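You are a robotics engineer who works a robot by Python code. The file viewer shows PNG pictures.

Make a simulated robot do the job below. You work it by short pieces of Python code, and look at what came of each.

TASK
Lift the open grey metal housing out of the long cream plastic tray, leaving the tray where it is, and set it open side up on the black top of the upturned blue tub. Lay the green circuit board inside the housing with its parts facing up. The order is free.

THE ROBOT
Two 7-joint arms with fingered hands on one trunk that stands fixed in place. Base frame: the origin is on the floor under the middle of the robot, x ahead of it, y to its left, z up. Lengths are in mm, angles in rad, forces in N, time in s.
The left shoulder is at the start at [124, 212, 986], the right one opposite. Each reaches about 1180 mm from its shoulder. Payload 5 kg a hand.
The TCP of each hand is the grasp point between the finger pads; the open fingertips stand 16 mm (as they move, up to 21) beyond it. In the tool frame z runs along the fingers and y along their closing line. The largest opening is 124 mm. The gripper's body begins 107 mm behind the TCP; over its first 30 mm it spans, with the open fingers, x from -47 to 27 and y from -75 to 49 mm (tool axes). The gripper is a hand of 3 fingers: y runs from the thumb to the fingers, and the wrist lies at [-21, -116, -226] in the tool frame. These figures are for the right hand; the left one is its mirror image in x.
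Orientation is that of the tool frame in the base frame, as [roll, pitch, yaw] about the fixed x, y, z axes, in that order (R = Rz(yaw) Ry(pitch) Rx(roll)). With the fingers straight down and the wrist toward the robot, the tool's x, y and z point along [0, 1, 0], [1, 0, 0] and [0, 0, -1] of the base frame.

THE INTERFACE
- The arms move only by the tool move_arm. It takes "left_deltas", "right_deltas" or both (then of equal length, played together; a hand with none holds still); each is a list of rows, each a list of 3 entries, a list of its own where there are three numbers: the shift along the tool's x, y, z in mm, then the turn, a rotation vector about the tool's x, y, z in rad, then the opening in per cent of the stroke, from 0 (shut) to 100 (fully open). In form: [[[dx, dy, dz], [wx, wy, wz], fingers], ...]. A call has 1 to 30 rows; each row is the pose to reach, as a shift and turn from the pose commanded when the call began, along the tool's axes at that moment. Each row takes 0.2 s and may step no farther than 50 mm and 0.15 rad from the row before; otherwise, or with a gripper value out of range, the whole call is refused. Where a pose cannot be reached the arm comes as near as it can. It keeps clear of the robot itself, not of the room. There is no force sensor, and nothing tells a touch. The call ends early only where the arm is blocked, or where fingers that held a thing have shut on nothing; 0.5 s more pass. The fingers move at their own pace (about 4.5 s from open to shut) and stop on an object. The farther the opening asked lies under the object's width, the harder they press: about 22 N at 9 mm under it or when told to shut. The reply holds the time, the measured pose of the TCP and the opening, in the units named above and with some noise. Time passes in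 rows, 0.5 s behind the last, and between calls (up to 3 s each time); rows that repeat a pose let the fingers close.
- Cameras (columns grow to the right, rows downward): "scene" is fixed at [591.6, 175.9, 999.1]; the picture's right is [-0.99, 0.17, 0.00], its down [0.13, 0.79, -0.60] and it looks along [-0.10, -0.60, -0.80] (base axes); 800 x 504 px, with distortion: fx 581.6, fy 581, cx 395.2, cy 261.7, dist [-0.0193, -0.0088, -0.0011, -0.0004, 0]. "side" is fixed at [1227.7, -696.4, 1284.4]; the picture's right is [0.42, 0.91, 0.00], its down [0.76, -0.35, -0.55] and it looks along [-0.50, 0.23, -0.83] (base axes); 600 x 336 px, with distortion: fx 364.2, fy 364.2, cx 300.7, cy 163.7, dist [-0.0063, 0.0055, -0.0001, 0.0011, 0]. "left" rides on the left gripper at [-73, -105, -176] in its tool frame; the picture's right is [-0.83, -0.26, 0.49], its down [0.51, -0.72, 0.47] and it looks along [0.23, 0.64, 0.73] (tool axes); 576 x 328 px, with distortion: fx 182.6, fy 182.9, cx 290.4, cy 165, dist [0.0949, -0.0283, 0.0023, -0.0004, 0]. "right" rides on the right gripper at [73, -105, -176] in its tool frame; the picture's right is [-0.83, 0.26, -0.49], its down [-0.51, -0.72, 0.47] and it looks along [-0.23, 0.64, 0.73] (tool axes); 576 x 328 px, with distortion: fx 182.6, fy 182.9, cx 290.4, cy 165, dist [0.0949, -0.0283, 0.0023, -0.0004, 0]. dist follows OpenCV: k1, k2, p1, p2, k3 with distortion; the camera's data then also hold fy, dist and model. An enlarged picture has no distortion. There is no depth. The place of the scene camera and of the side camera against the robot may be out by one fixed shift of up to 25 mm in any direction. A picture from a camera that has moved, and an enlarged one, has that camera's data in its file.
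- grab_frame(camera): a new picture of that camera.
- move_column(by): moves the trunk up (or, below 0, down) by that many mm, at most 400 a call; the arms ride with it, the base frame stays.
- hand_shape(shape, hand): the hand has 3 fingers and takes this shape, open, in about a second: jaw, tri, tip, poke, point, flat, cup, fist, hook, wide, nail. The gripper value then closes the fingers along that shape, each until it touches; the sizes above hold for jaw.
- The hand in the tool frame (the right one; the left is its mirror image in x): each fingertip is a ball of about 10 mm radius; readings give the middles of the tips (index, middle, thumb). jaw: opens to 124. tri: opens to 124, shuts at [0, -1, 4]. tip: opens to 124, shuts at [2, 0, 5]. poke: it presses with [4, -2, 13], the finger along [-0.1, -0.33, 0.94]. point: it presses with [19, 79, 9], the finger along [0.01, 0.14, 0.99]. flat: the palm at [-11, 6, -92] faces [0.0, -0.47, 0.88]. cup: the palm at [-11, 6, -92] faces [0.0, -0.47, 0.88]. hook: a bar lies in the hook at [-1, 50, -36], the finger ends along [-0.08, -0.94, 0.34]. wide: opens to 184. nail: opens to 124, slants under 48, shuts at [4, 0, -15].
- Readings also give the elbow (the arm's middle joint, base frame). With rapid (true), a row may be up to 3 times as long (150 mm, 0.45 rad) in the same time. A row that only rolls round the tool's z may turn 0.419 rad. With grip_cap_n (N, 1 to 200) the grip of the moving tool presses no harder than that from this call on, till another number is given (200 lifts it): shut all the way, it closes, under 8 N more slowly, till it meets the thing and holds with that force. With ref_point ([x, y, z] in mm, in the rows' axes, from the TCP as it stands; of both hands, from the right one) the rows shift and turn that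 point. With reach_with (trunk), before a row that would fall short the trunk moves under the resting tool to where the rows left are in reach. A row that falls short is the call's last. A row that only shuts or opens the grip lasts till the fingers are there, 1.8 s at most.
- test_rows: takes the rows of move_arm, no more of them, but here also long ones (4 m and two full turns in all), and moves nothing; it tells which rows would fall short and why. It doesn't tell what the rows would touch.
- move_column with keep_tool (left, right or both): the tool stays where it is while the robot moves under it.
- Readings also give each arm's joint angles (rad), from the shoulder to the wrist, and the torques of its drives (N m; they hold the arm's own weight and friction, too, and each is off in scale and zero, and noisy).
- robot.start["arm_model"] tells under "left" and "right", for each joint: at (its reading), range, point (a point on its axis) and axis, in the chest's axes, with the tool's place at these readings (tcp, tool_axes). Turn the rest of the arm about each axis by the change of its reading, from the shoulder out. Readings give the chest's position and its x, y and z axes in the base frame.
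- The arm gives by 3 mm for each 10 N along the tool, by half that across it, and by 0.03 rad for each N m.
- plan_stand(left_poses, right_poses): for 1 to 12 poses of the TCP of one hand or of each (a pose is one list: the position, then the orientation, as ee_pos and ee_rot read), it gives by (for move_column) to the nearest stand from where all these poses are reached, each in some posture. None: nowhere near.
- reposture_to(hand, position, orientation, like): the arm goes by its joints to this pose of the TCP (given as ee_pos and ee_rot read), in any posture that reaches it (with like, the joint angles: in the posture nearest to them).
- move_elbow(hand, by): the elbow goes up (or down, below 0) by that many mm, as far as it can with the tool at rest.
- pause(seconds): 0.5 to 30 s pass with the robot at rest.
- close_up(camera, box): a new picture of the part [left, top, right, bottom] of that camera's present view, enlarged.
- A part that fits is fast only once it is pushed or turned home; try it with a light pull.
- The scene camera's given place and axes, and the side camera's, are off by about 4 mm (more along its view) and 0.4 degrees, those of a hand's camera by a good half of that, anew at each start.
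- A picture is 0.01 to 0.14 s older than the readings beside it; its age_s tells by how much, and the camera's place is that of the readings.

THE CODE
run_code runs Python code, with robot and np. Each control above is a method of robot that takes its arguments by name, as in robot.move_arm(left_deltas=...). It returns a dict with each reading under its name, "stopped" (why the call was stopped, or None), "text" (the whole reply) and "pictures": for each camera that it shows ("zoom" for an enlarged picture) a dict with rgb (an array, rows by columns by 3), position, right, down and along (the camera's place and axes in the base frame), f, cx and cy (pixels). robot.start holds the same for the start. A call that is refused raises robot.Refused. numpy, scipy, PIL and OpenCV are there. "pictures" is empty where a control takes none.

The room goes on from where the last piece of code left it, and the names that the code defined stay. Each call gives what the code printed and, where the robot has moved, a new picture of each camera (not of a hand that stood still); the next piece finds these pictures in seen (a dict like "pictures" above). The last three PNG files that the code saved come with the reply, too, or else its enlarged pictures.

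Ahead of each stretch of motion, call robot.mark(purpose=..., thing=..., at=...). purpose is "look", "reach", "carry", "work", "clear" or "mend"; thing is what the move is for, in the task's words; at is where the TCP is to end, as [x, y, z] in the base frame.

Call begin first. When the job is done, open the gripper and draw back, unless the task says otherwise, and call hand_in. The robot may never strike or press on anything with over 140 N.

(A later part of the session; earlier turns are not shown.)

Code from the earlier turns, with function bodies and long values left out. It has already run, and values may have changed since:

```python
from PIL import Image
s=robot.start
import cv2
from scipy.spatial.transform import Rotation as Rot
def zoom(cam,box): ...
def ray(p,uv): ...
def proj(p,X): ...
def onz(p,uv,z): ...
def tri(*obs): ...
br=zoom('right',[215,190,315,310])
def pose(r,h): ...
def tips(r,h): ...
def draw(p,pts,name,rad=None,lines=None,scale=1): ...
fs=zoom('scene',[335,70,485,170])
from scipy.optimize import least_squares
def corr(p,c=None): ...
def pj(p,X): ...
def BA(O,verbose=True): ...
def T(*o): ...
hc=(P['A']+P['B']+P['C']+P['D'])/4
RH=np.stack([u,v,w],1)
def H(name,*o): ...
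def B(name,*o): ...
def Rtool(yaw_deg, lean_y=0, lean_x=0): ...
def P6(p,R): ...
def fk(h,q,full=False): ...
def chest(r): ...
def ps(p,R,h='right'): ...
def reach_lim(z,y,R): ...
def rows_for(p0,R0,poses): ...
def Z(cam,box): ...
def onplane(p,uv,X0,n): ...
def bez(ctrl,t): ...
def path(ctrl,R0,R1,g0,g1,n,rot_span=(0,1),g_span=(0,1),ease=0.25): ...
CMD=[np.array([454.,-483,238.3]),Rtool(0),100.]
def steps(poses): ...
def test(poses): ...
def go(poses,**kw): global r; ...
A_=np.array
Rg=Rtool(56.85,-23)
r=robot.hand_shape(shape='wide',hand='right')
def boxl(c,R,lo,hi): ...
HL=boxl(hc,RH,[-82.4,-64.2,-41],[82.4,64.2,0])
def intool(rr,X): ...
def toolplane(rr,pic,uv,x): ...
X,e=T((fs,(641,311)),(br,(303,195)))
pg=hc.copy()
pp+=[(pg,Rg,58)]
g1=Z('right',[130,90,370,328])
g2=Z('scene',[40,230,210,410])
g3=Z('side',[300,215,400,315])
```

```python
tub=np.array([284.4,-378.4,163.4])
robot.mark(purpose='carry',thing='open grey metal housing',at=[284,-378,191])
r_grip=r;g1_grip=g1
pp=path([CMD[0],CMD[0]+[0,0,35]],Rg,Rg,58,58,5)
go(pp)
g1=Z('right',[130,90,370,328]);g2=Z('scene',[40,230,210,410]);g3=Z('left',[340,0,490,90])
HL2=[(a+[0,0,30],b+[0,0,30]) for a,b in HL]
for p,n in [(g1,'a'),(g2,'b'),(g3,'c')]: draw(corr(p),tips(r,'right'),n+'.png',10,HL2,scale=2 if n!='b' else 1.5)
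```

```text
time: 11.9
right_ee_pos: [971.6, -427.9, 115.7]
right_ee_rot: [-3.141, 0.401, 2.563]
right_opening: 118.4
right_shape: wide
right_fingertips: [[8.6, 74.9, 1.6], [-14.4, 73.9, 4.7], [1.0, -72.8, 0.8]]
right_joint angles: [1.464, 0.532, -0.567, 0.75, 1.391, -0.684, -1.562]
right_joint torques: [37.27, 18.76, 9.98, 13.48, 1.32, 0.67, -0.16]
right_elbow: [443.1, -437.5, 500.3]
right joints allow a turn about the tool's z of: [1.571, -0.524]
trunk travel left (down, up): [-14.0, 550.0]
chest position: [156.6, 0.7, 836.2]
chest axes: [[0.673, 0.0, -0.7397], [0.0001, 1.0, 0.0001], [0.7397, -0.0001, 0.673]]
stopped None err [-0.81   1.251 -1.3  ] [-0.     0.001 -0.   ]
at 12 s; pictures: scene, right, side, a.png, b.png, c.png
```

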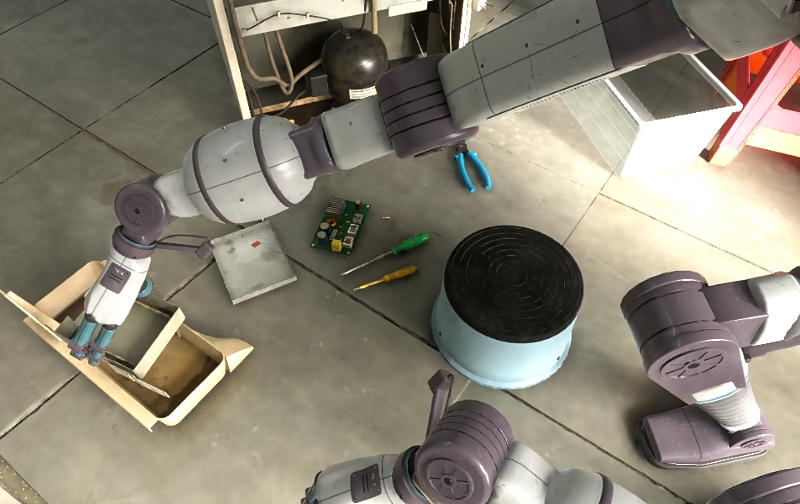

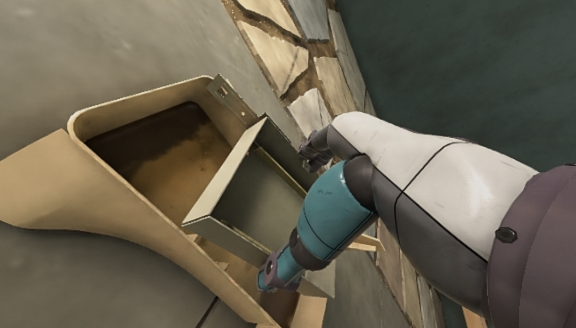

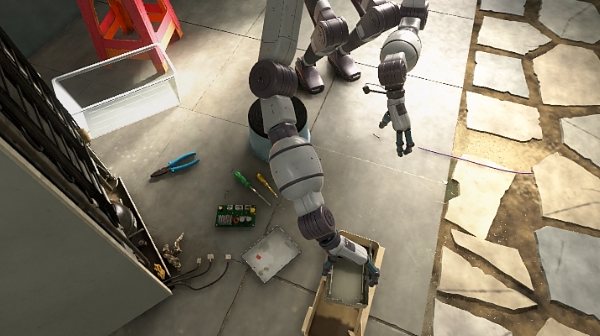

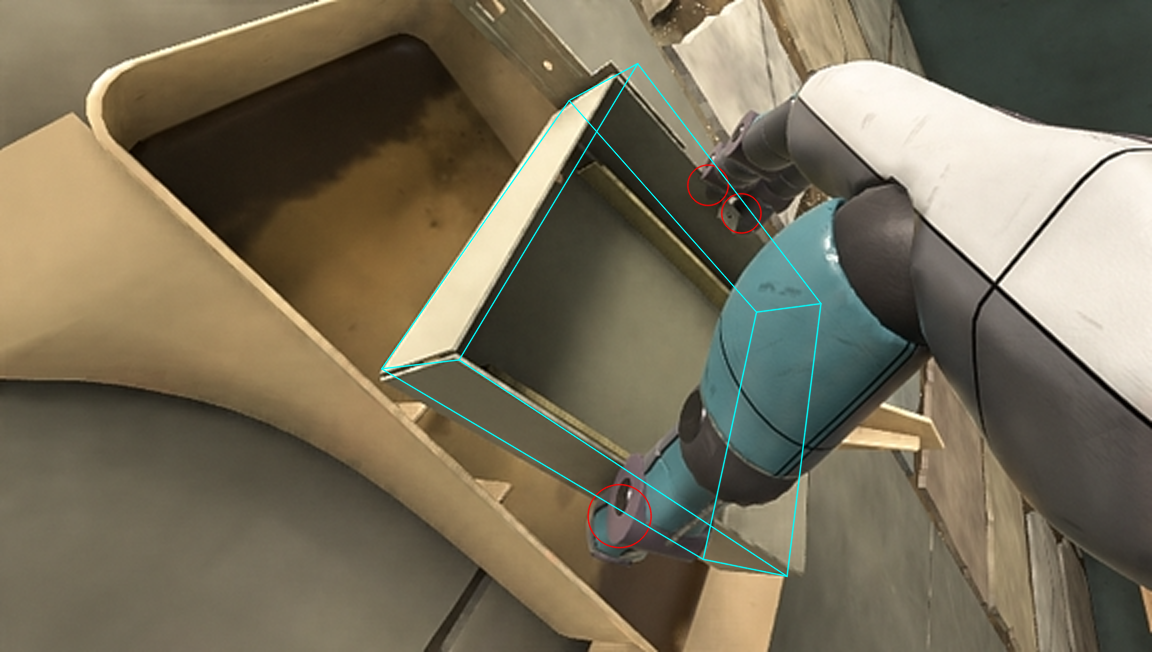

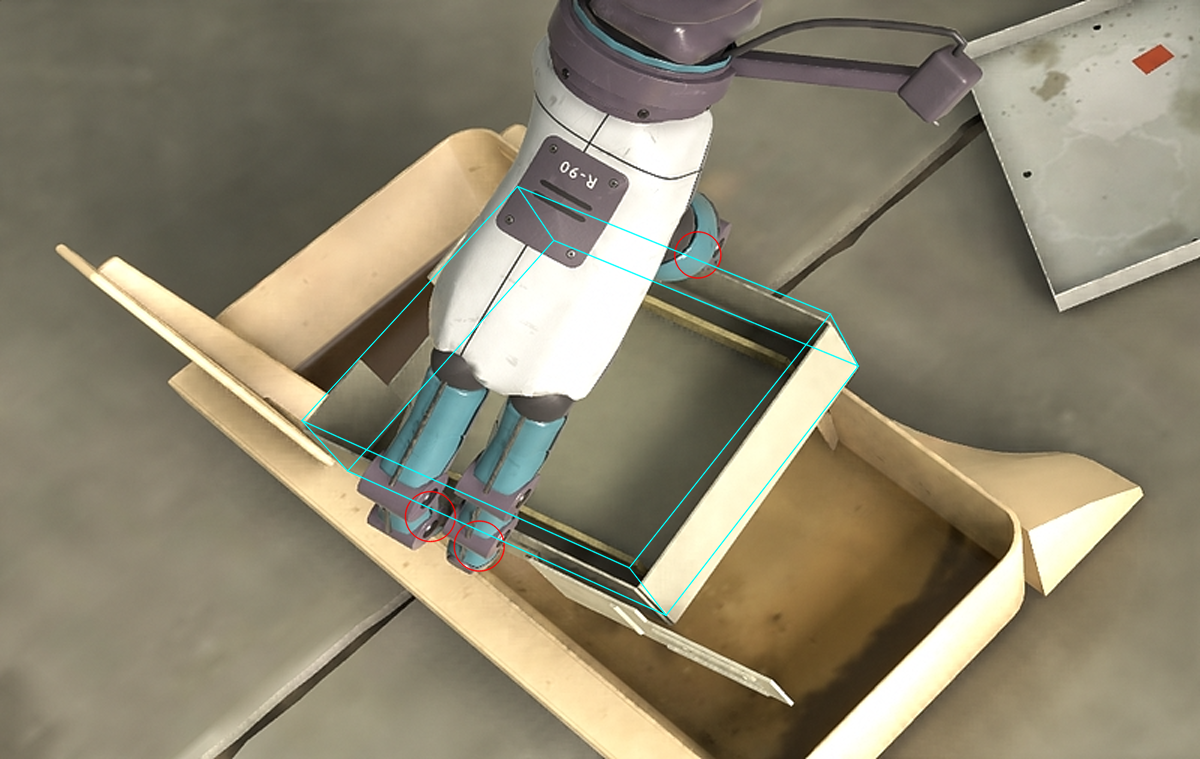

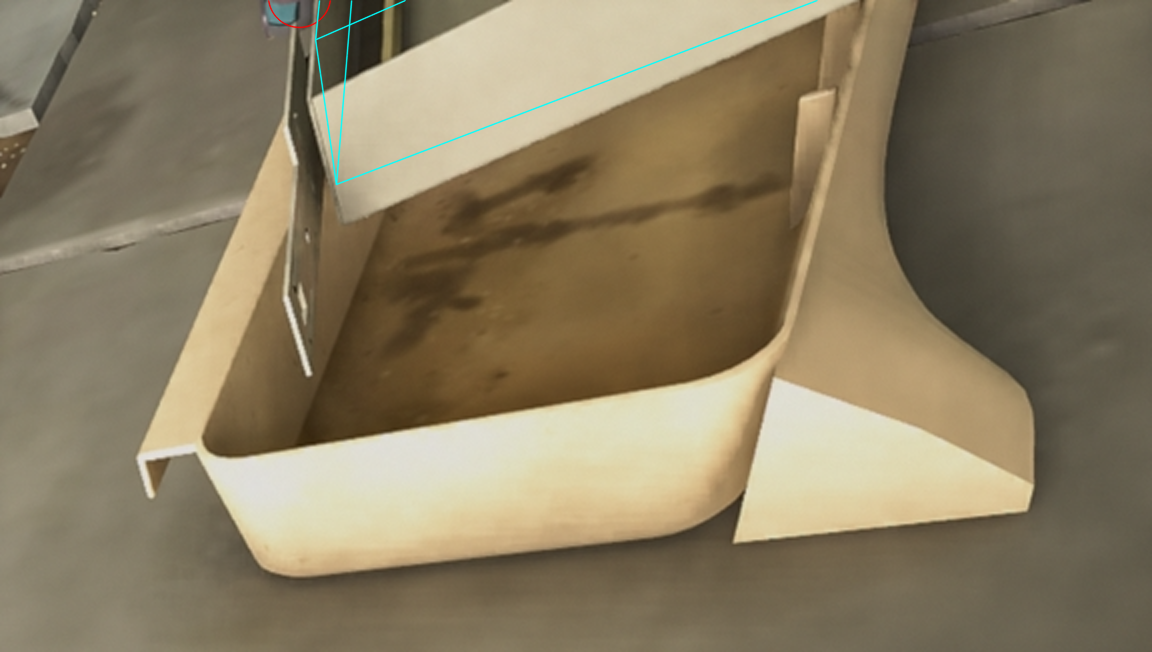

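```python
k1=Z('right',[170,95,350,310]);k2=Z('scene',[50,270,200,400]);k3=Z('side',[312,238,392,314])
for p,n in [(k1,'a'),(k2,'b'),(k3,'c')]: draw(corr(p),[],n+'.png',10,[],scale=2)
```

```text
at 12 s; pictures: a.png, b.png, c.png
```

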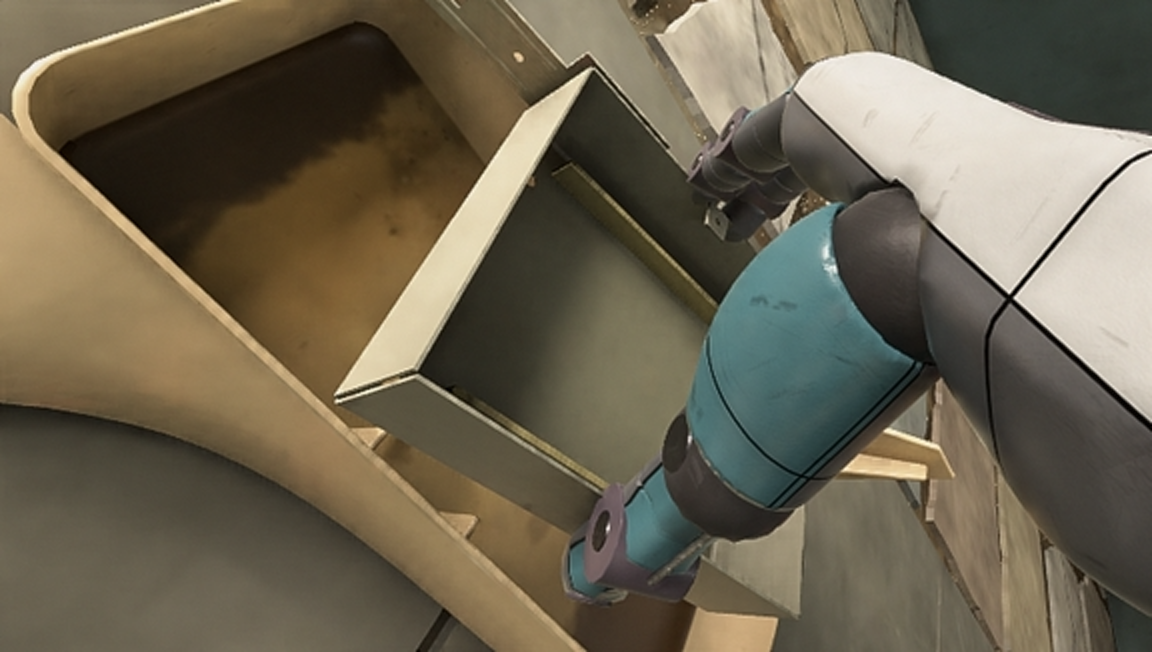

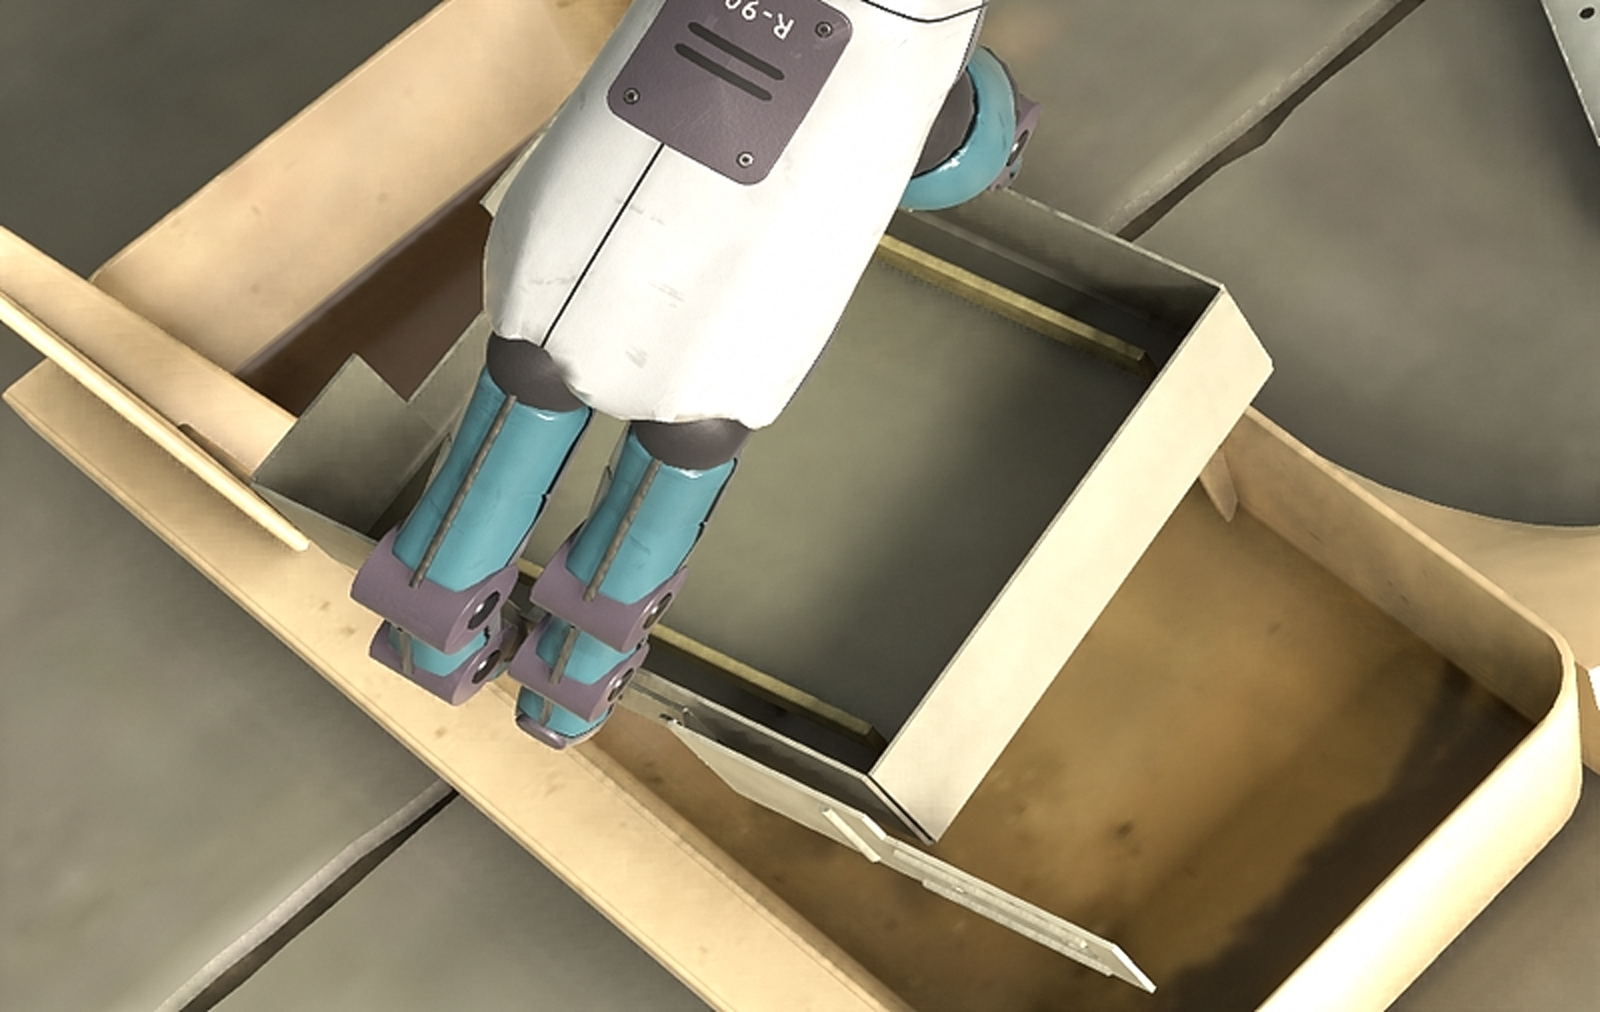

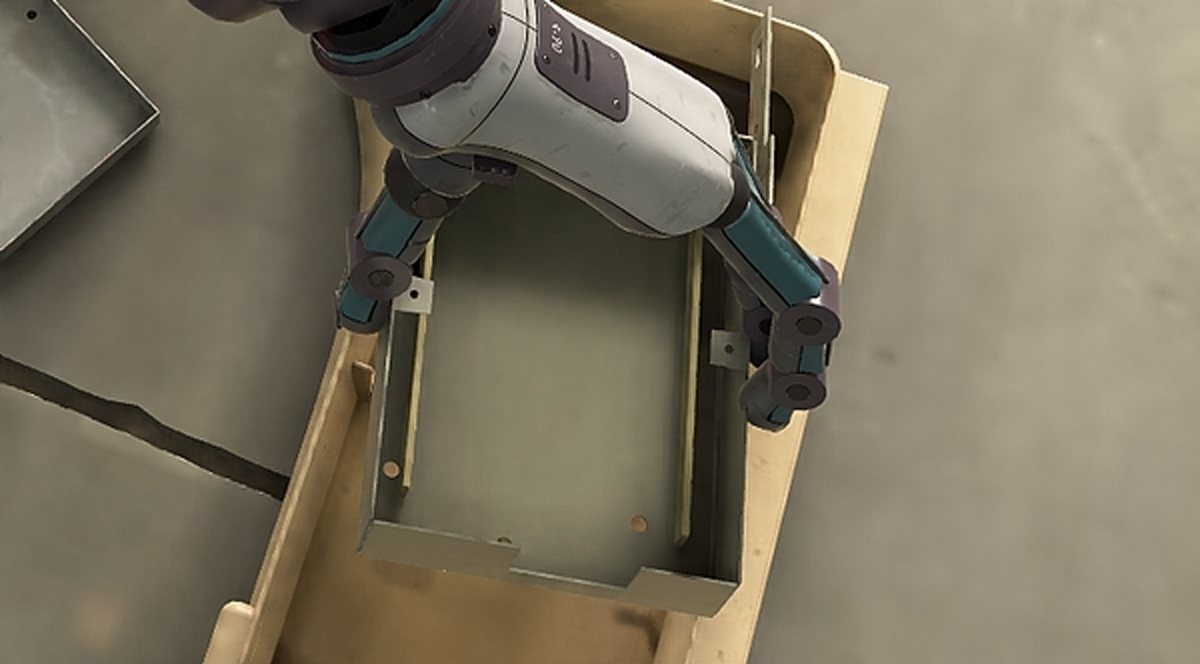

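```python
HM={'A':[-82.4,-64.2,0],'B':[-82.4,64.2,0],'C':[82.4,64.2,0],'D':[82.4,-64.2,0],'Ab':[-82.2,-64.2,-41],'Bb':[-82.2,64.2,-41],'Cb':[82.2,64.2,-41],'Db':[82.2,-64.2,-41],
'tA':[0.5,-57.6,0],'tB':[0.5,57.8,0],'bt':[-144.7,71.2,-14.5],'bb':[-144.5,71,-42],'n1':[82.4,-11.3,0],'n2':[82.4,30.3,0]}
def fitpose(M,ob,c0,R0):
    cs={id(p):corr(p) for p,_,_ in ob}
    def res(x):
        R=Rot.from_rotvec(x[3:]).as_matrix()@R0
        return np.concatenate([pj(cs[id(p)],c0+x[:3]+R@M[k])-uv for p,k,uv in ob])
    so=least_squares(res,np.zeros(6),loss='soft_l1',x_scale='jac');x=so.x
    print('res',np.round(so.fun,1))
    return c0+x[:3],Rot.from_rotvec(x[3:]).as_matrix()@R0
def OB(p,sc,**kw): return [(p,k,(np.array(uv)+.5)/sc-.5) for k,uv in kw.items()]
ob=OB(k1,2,A=(417,372),B=(591,68),Ab=(335,399),Bb=(527,111),D=(799,617),tB=(718,221))+OB(k2,2,A=(1223,286),B=(868,773),C=(252,481),Ab=(1273,368),Bb=(935,842),n2=(355,354),n1=(481,203),bt=(1115,943),bb=(1155,990))+OB(k3,2,tA=(413,294),tB=(729,349),C=(740,584),D=(373,520),Cb=(714,617),Db=(358,552),n1=(519,548),n2=(641,567))
c_,R_=fitpose(HM,ob,hc+[0,0,25],RH)
print(c_,Rot.from_matrix(R_).as_euler('xyz',degrees=True))
print((tips(r,'right')-c_)@R_)
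for k in ['Ab','Bb','Cb','Db','bb']: print(k,c_+R_@HM[k])
```

```text
res [-0.7 -1.1  0.6 -0.7 -0.3 -0.5 -1.5  1.4 -0.3 -1.3 -0.3  0.2  0.5 -0.1
  0.4  0.4 -0.6 -1.2  0.5 -1.  -0.2 -0.2  0.6 -0.6 -0.1  0.5 -0.1  0.
 -0.5 -2.9  1.   1.   0.3  0.8 -0.5  0.3  0.2  0.3 -0.6 -0.6  0.   0.8
  2.4 -0.5  0.7  0.3]
[ 972.997 -427.392  126.066] [ -4.222  -3.278 -33.324]
[[ -9.248  74.57   -9.268]
 [ 13.453  73.282  -4.516]
 [ -1.946 -72.957 -16.777]]
Ab [ 869.321 -439.464   85.262]
Bb [ 940.121 -332.764   75.825]
Cb [1077.264 -422.934   85.227]
Db [1006.464 -529.633   94.663]
bb [ 891.907 -293.036   70.767]
at 12 s; pictures: none, as the robot has not moved
```

```python
r2=robot.pause(seconds=1.0)
print(r2['time'],r2['right_opening'],r2['right_fingertips'],r2['right_ee_pos'])
k1b=Z('right',[170,95,350,310]);k2b=Z('scene',[50,270,200,400])
def flow(a,b,pts):
    ga=cv2.cvtColor(np.ascontiguousarray(a['rgb']),cv2.COLOR_RGB2GRAY);gb=cv2.cvtColor(np.ascontiguousarray(b['rgb']),cv2.COLOR_RGB2GRAY)
    p=np.array(pts,np.float32).reshape(-1,1,2);q,st,_=cv2.calcOpticalFlowPyrLK(ga,gb,p,None,winSize=(21,21))
    return (q-p)[:,0]
print(flow(k1,k1b,[uv for p,k,uv in ob if p is k1]));print(flow(k2,k2b,[uv for p,k,uv in ob if p is k2]))
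Image.fromarray(k1b['rgb']).save('a.png')
```

```text
12.9 118.3 [[8.9, 75.8, 2.1], [-14.4, 73.9, 4.7], [0.3, -72.4, 0.5]] [972.2, -428.0, 115.7]
[[-0.202  1.679]
 [-1.286  1.047]
 [ 1.539  1.197]
 [-0.779  1.116]
 [ 0.581 -0.912]
 [-0.586  0.234]]
[[ 1.228 -1.771]
 [ 3.162 -1.382]
 [ 0.392  0.107]
 [ 0.766 -2.156]
 [ 2.667 -1.914]
 [ 0.516 -0.864]
 [ 0.301 -0.736]
 [ 3.711 -1.912]
 [ 3.31  -2.29 ]]
at 13 s; pictures: scene, side, a.png
```

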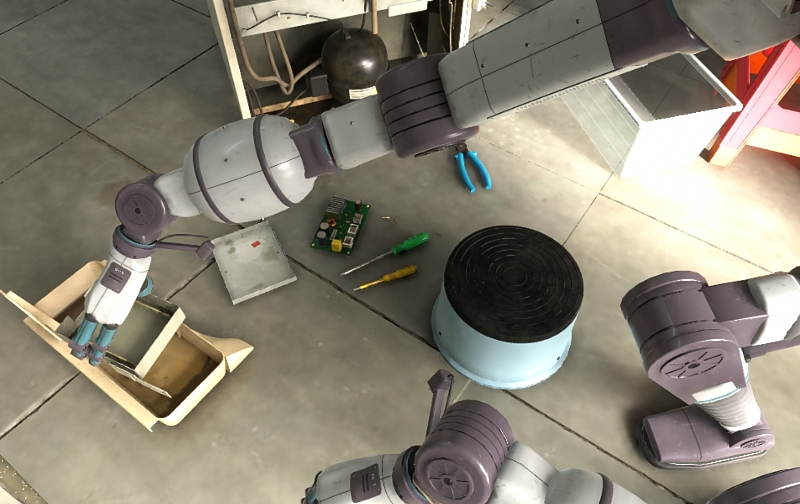

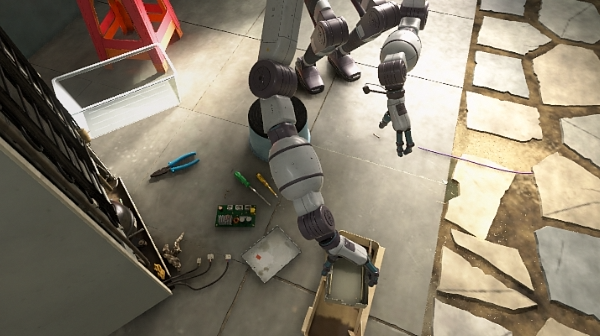

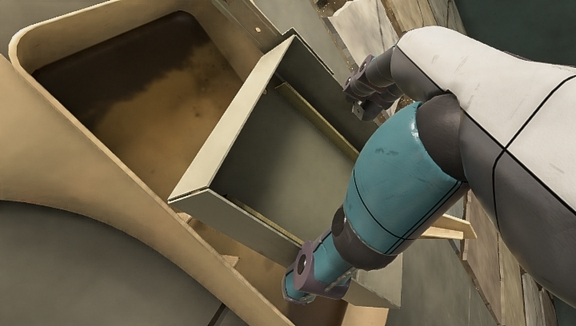

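```python
k3b=Z('side',[312,238,392,314])
ob2=[]
for a,b in [(k1,k1b),(k2,k2b),(k3,k3b)]:
    oo=[(k,uv) for p,k,uv in ob if p is a];fl=flow(a,b,[uv for k,uv in oo])
    ob2+=[(b,k,uv+f) for (k,uv),f in zip(oo,fl)]
c2_,R2_=fitpose(HM,ob2,c_,R_)
print(c2_,Rot.from_matrix(R2_).as_euler('xyz',degrees=True))
print((tips(r2,'right')-c2_)@R2_)
print(r2['right_joint torques'])
draw(corr(k3b),[],'a.png',scale=2)
```

```text
res [-0.6  0.4  1.1 -0.5 -1.9  1.2 -1.5  1.6 -0.2  0.3 -0.   0.7  0.2 -0.
 -0.2  0.6 -0.1 -1.1  0.5 -0.8 -0.5  0.4  0.6  0.3 -0.3  1.  -0.7  0.1
 -0.9 -2.5  1.3  0.6  0.9  0.4  0.2 -0.2  0.8 -0.1 -0.2 -1.1 -0.7 -0.3
  3.  -0.9  1.   0.1]
[ 972.629 -427.758  126.035] [ -4.37   -3.385 -33.022]
[[ -8.358  76.325  -9.669]
 [ 14.461  73.987  -4.465]
 [ -1.105 -71.811 -16.211]]
[38.17, 16.59, 9.72, 13.58, 1.44, 0.7, -0.14]
at 13 s; pictures: a.png
```

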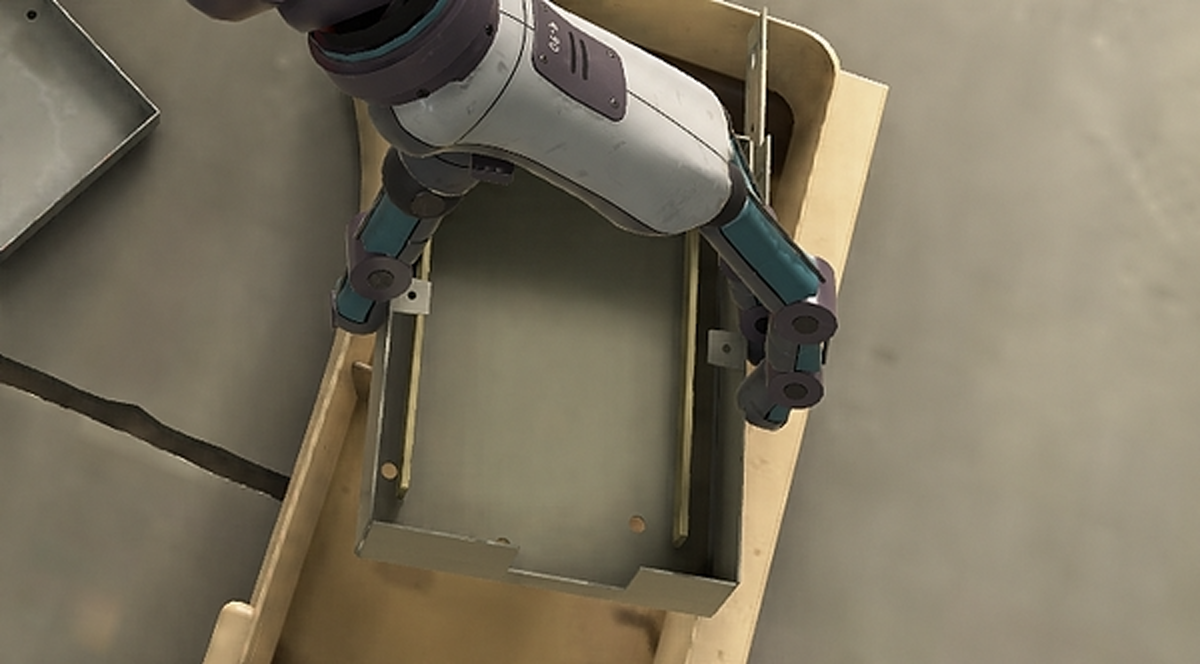

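```python
pm,Rm=pose(r2,'right')
Hrel=(Rm.T@(c2_-pm),Rm.T@R2_)
def RzD(a): return Rot.from_euler('z',a,degrees=True).as_matrix()
def tcp_for(c,R,rel):
    Rt=R@rel[1].T;return c-Rt@rel[0],Rt
RH1=RzD(15-90)
c_t=tub+[0,0,41]+RH1@[4,-2,0]
pe,Re=tcp_for(c_t+[0,0,22],RH1,Hrel)
print(pe,Rot.from_matrix(Re).as_euler('xyz'))
pp=path([CMD[0],CMD[0]+[-25,10,150],A_([700,-410,290]),pe+[30,0,90],pe],CMD[1],Re,58,58,28,rot_span=(0.05,0.9),ease=0.3)
for p,R,g in pp[::2]:
    c=p+R@Hrel[0];Rr=R@Hrel[1];q=np.array([c+Rr@HM[k] for k in ['Ab','Bb','Cb','Db','bb']]);print(p.round(0),q[:,2].min().round(0),q[:,0].min().round(0))
t=robot.test_rows(right_deltas=rows_for(CMD[0],CMD[1],pp))['text'];print(steps(pp),t)
if t.startswith('every row'):
    go(pp)
    k1=Z('right',[170,95,350,310]);k2=Z('scene',[420,170,620,350]);k3=Z('side',[238,70,328,155])
    for p,n in [(k1,'a'),(k2,'b'),(k3,'c')]: draw(corr(p),[],n+'.png',10,[],scale=2)
```

```text
[ 283.624 -381.882  216.094] [3.063 0.341 1.804]
[ 972. -429.  122.] 77.0 868.0
[ 965. -427.  143.] 98.0 862.0
[ 944. -425.  176.] 131.0 841.0
[ 901. -421.  211.] 167.0 797.0
[ 836. -416.  239.] 197.0 732.0
[ 762. -411.  258.] 217.0 660.0
[ 687. -407.  270.] 230.0 587.0
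[ 612. -402.  276.] 238.0 514.0
[ 536. -397.  278.] 242.0 441.0
[ 460. -392.  276.] 241.0 370.0
[ 389. -388.  268.] 235.0 303.0
[ 335. -385.  254.] 223.0 252.0
[ 300. -383.  237.] 205.0 217.0
[ 286. -382.  221.] 189.0 202.0
(np.float64(37.95717672446142), 0.042829810740143075) every row is in reach
right fingertips at the last pose, as now bent (base frame): [[355.0, -355.0, 216.0], [359.0, -378.0, 222.0], [213.0, -401.0, 209.0]]
time: 18.9
right_ee_pos: [283.4, -380.7, 215.5]
right_ee_rot: [3.068, 0.34, 1.808]
right_opening: 117.4
right_shape: wide
right_fingertips: [[8.9, 75.3, 1.2], [-14.0, 74.0, 5.5], [0.3, -72.4, 0.5]]
right_joint angles: [-0.419, 0.37, 0.229, 2.349, -0.094, -0.391, 0.113]
right_joint torques: [-19.93, 4.48, 5.78, 17.02, -0.03, 1.32, -0.1]
right_elbow: [-239.5, -390.5, 649.8]
right joints allow a turn about the tool's z of: [0.349, -4.189]
trunk travel left (down, up): [-14.0, 550.0]
chest position: [156.2, 0.7, 836.8]
chest axes: [[0.6732, 0.0001, -0.7395], [0.0, 1.0, 0.0001], [0.7395, -0.0001, 0.6732]]
stopped None err [-0.224  1.182 -0.594] [-0.     0.004  0.002]
at 19 s; pictures: scene, right, side, a.png, b.png, c.png
```

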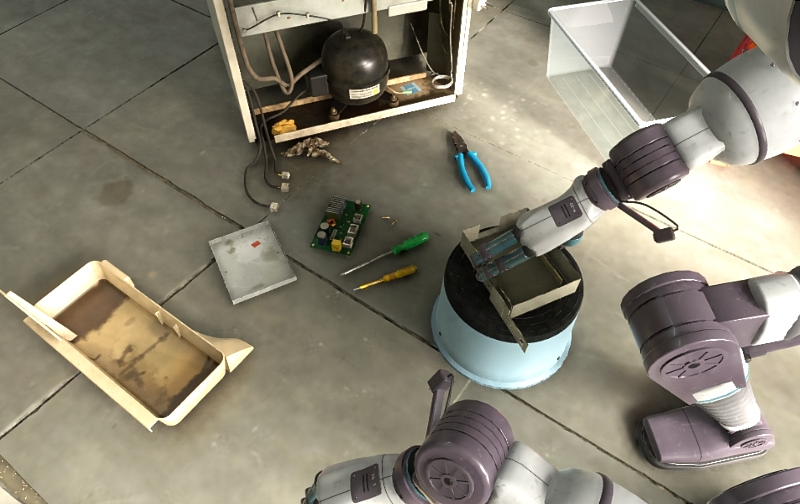

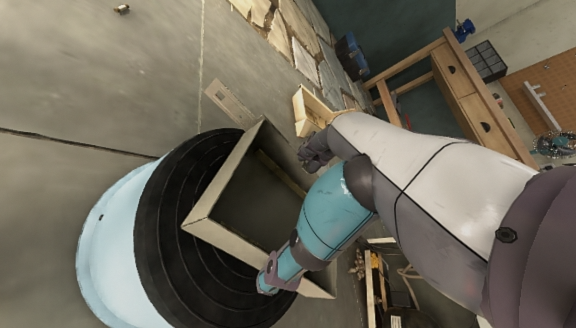

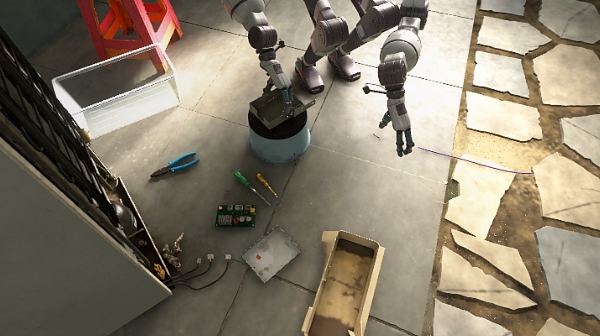

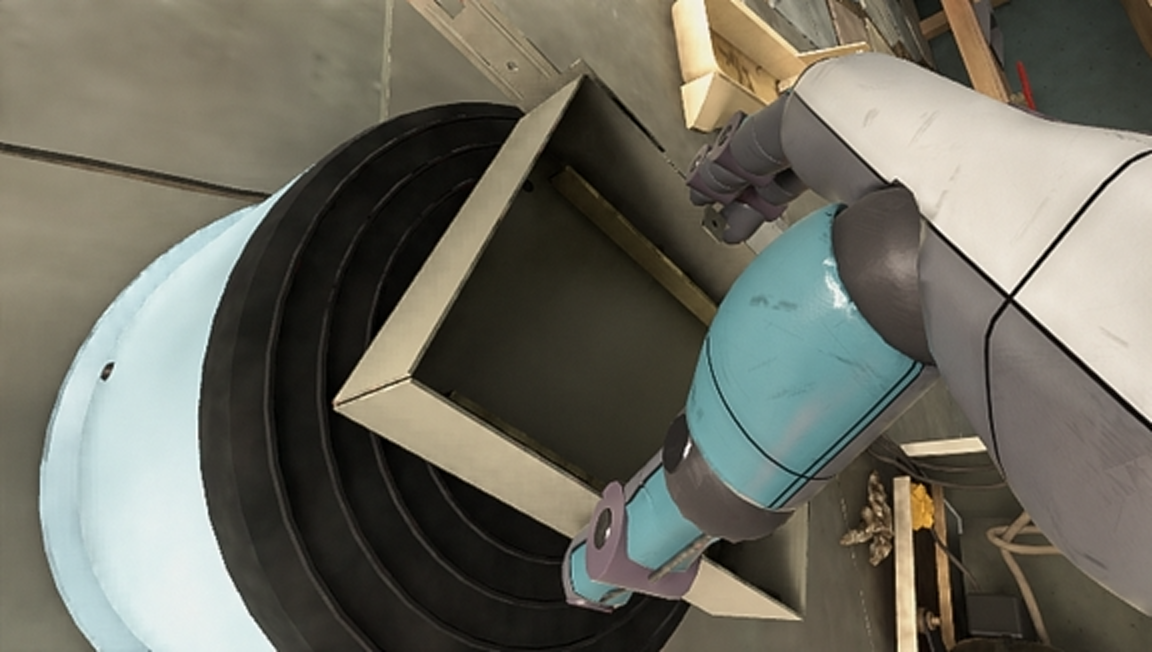

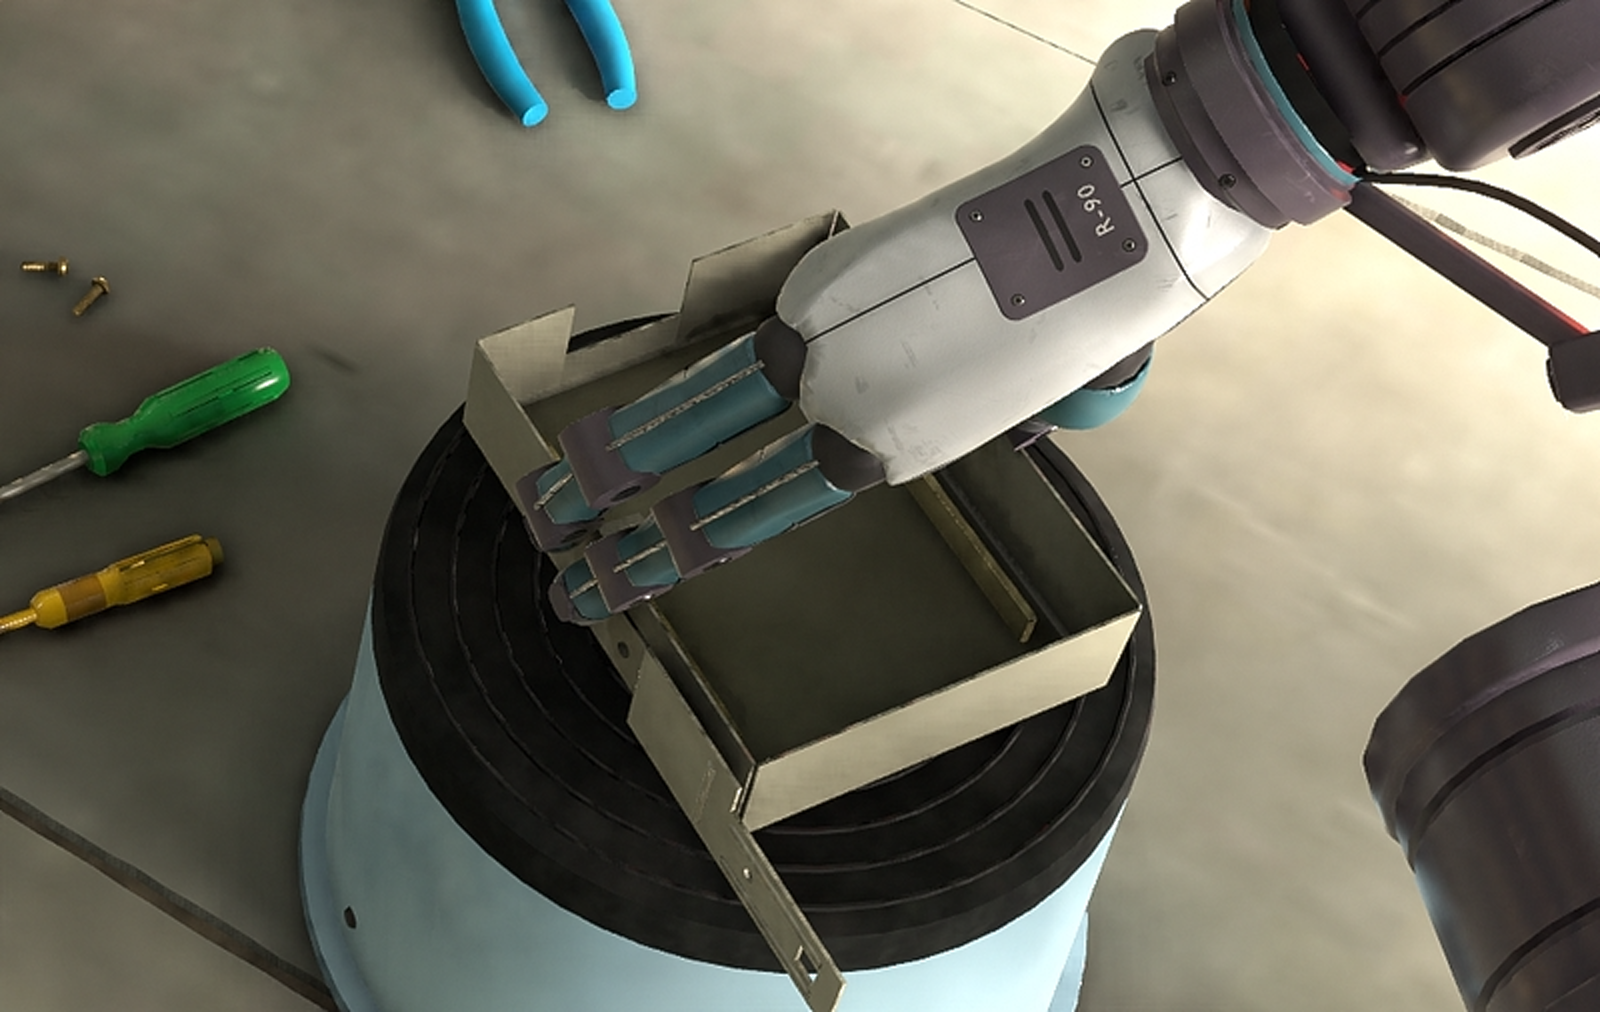

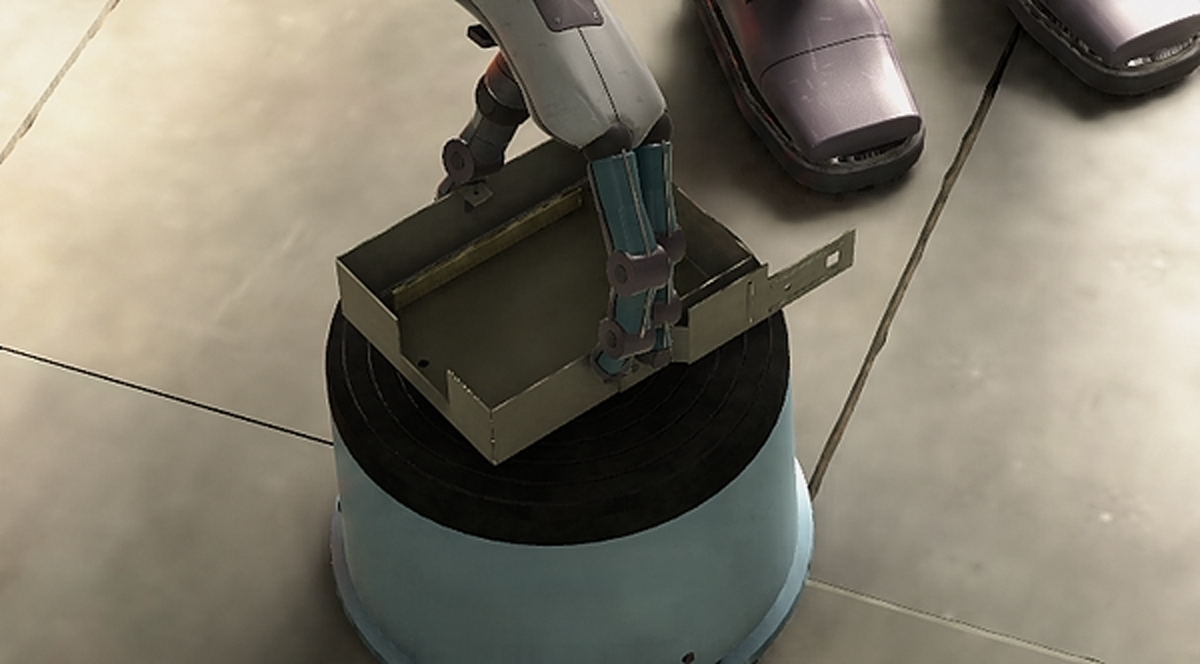

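```python
ob=OB(k1,2,A=(412,376),B=(586,71),Ab=(333,405),Bb=(524,115),D=(802,620),tB=(715,225))+OB(k2,2,A=(1141,606),B=(756,766),C=(476,342),D=(837,209),Ab=(1106,684),Bb=(748,832),n2=(574,305),n1=(693,260),Cb=(463,420))+OB(k3,2,tA=(476,192),C=(492,411),D=(337,259),Cb=(495,465),Db=(343,314),n1=(398,320),n2=(448,370))
c_,R_=fitpose(HM,ob,c_t+[0,0,22],RH1)
print(c_,Rot.from_matrix(R_).as_euler('xyz',degrees=True))
print((tips(r,'right')-c_)@R_)
for k in ['Ab','Bb','Cb','Db','bb']: print(k,c_+R_@HM[k])
cc=[tub+np.array([np.cos(a),np.sin(a),0])*117 for a in np.linspace(0,2*np.pi,40)]
draw(corr(k1),[],'a.png',10,list(zip(cc[:-1],cc[1:])),scale=2)
```

```text
res [ 1.5  0.6  1.5  2.1  2.9  0.7 -0.2  4.1  1.6 -1.5  1.3  0.1  0.6  1.1
  0.9 -1.   0.9 -0.6  0.6  1.1 -0.5  0.3 -7.5  2.7  0.6  0.4 -0.3  1.8
  0.9  1.3  0.1 -0.1 -0.4  0.  -0.1 -0.5  0.4  0.1  0.9 -0.2  0.5 -0.2
  0.6 -0.3]
[ 284.141 -381.138  224.77 ] [ -0.4    -1.345 -75.245]
[[ -9.11   74.818  -7.412]
 [ 13.993  73.349  -4.46 ]
 [ -0.768 -72.685 -15.353]]
Ab [ 201.095 -319.014  182.301]
Bb [ 325.264 -286.334  181.404]
Cb [ 367.122 -445.269  185.263]
Db [ 242.954 -477.949  186.16 ]
bb [ 315.977 -224.399  178.895]
at 19 s; pictures: a.png
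```

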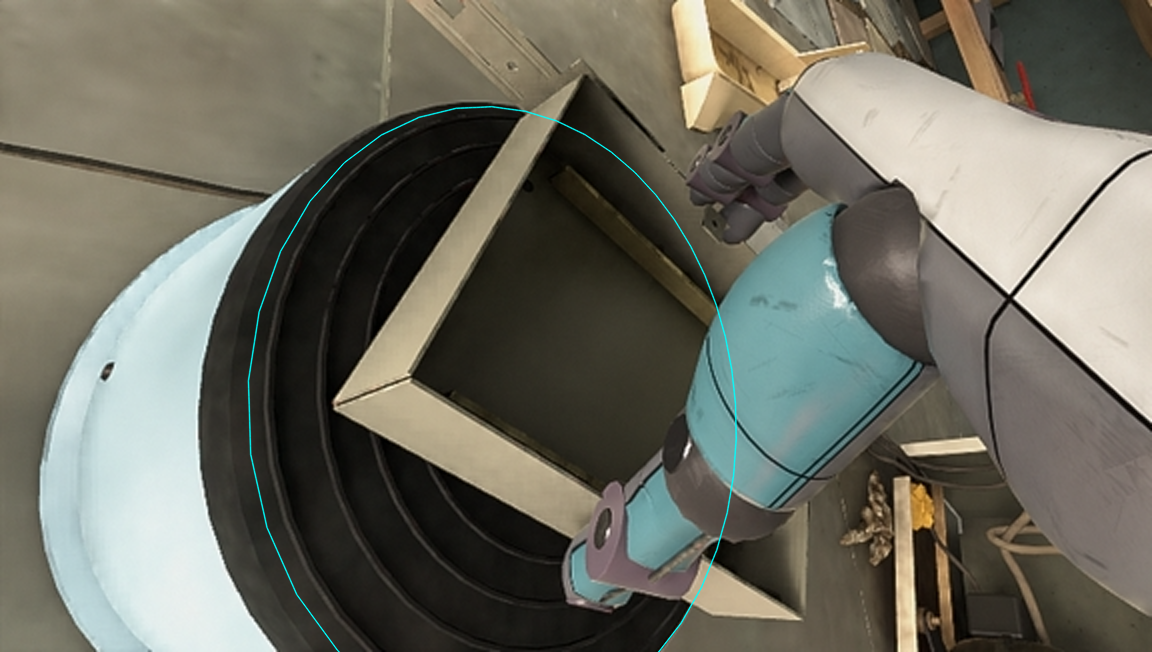

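```python
Hrel=(CMD[1].T@(c_-CMD[0]),CMD[1].T@R_)
pe,Re=tcp_for(np.array([c_[0],c_[1],163.4+41-1.2]),RzD(-75.2),Hrel)
pp=path([CMD[0],pe],CMD[1],Re,58,58,5,ease=0.4)
go(pp)
robot.mark(purpose='clear',thing='open grey metal housing',at=[float(pe[0]),float(pe[1]),float(pe[2]+55)])
go([(pe,Re,84)])
k2=Z('scene',[420,190,620,370]);k3=Z('side',[238,75,328,160]);k1=Z('right',[170,95,350,310])
HL3=boxl(np.array([c_[0],c_[1],204.4]),RzD(-75.2),[-82.4,-64.2,-41],[82.4,64.2,0])
for p,n in [(k1,'a'),(k2,'b'),(k3,'c')]: draw(corr(p),[],n+'.png',10,HL3,scale=1.5)
```

```text
time: 20.3
right_ee_pos: [283.9, -381.7, 196.2]
right_ee_rot: [3.052, 0.317, 1.799]
right_opening: 117.5
right_shape: wide
right_fingertips: [[7.6, 75.5, 2.4], [-14.0, 74.0, 5.5], [-1.3, -72.9, 0.6]]
right_joint angles: [-0.396, 0.379, 0.216, 2.299, -0.079, -0.349, 0.124]
right_joint torques: [-20.18, 4.67, 4.0, 12.71, 0.2, 0.96, -0.17]
right_elbow: [-233.5, -395.2, 640.2]
right joints allow a turn about the tool's z of: [0.349, -4.189]
trunk travel left (down, up): [-14.0, 550.0]
chest position: [156.0, 1.0, 836.8]
chest axes: [[0.6734, -0.0002, -0.7393], [0.0, 1.0, -0.0002], [0.7393, 0.0001, 0.6734]]
stopped None err [ 0.268 -0.03   1.692] [ 0.001 -0.004 -0.003]
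time: 22.0
right_ee_pos: [283.4, -382.2, 193.4]
right_ee_rot: [3.057, 0.318, 1.803]
right_opening: 158.2
right_shape: wide
right_fingertips: [[8.1, 88.7, -8.6], [-16.8, 88.3, -5.4], [0.2, -89.9, -6.8]]
right_joint angles: [-0.393, 0.379, 0.213, 2.293, -0.08, -0.351, 0.122]
right_joint torques: [-20.68, 4.62, 4.81, 14.51, 0.12, 1.16, -0.18]
right_elbow: [-234.6, -394.1, 638.1]
right joints allow a turn about the tool's z of: [0.349, -4.189]
trunk travel left (down, up): [-14.0, 550.0]
chest position: [156.2, 0.8, 836.8]
chest axes: [[0.6732, 0.0, -0.7394], [0.0, 1.0, 0.0], [0.7394, 0.0, 0.6732]]
stopped None err [-0.232 -0.53  -1.108] [-0.001  0.    -0.   ]
at 22 s; pictures: scene, right, side, a.png, b.png, c.png
```

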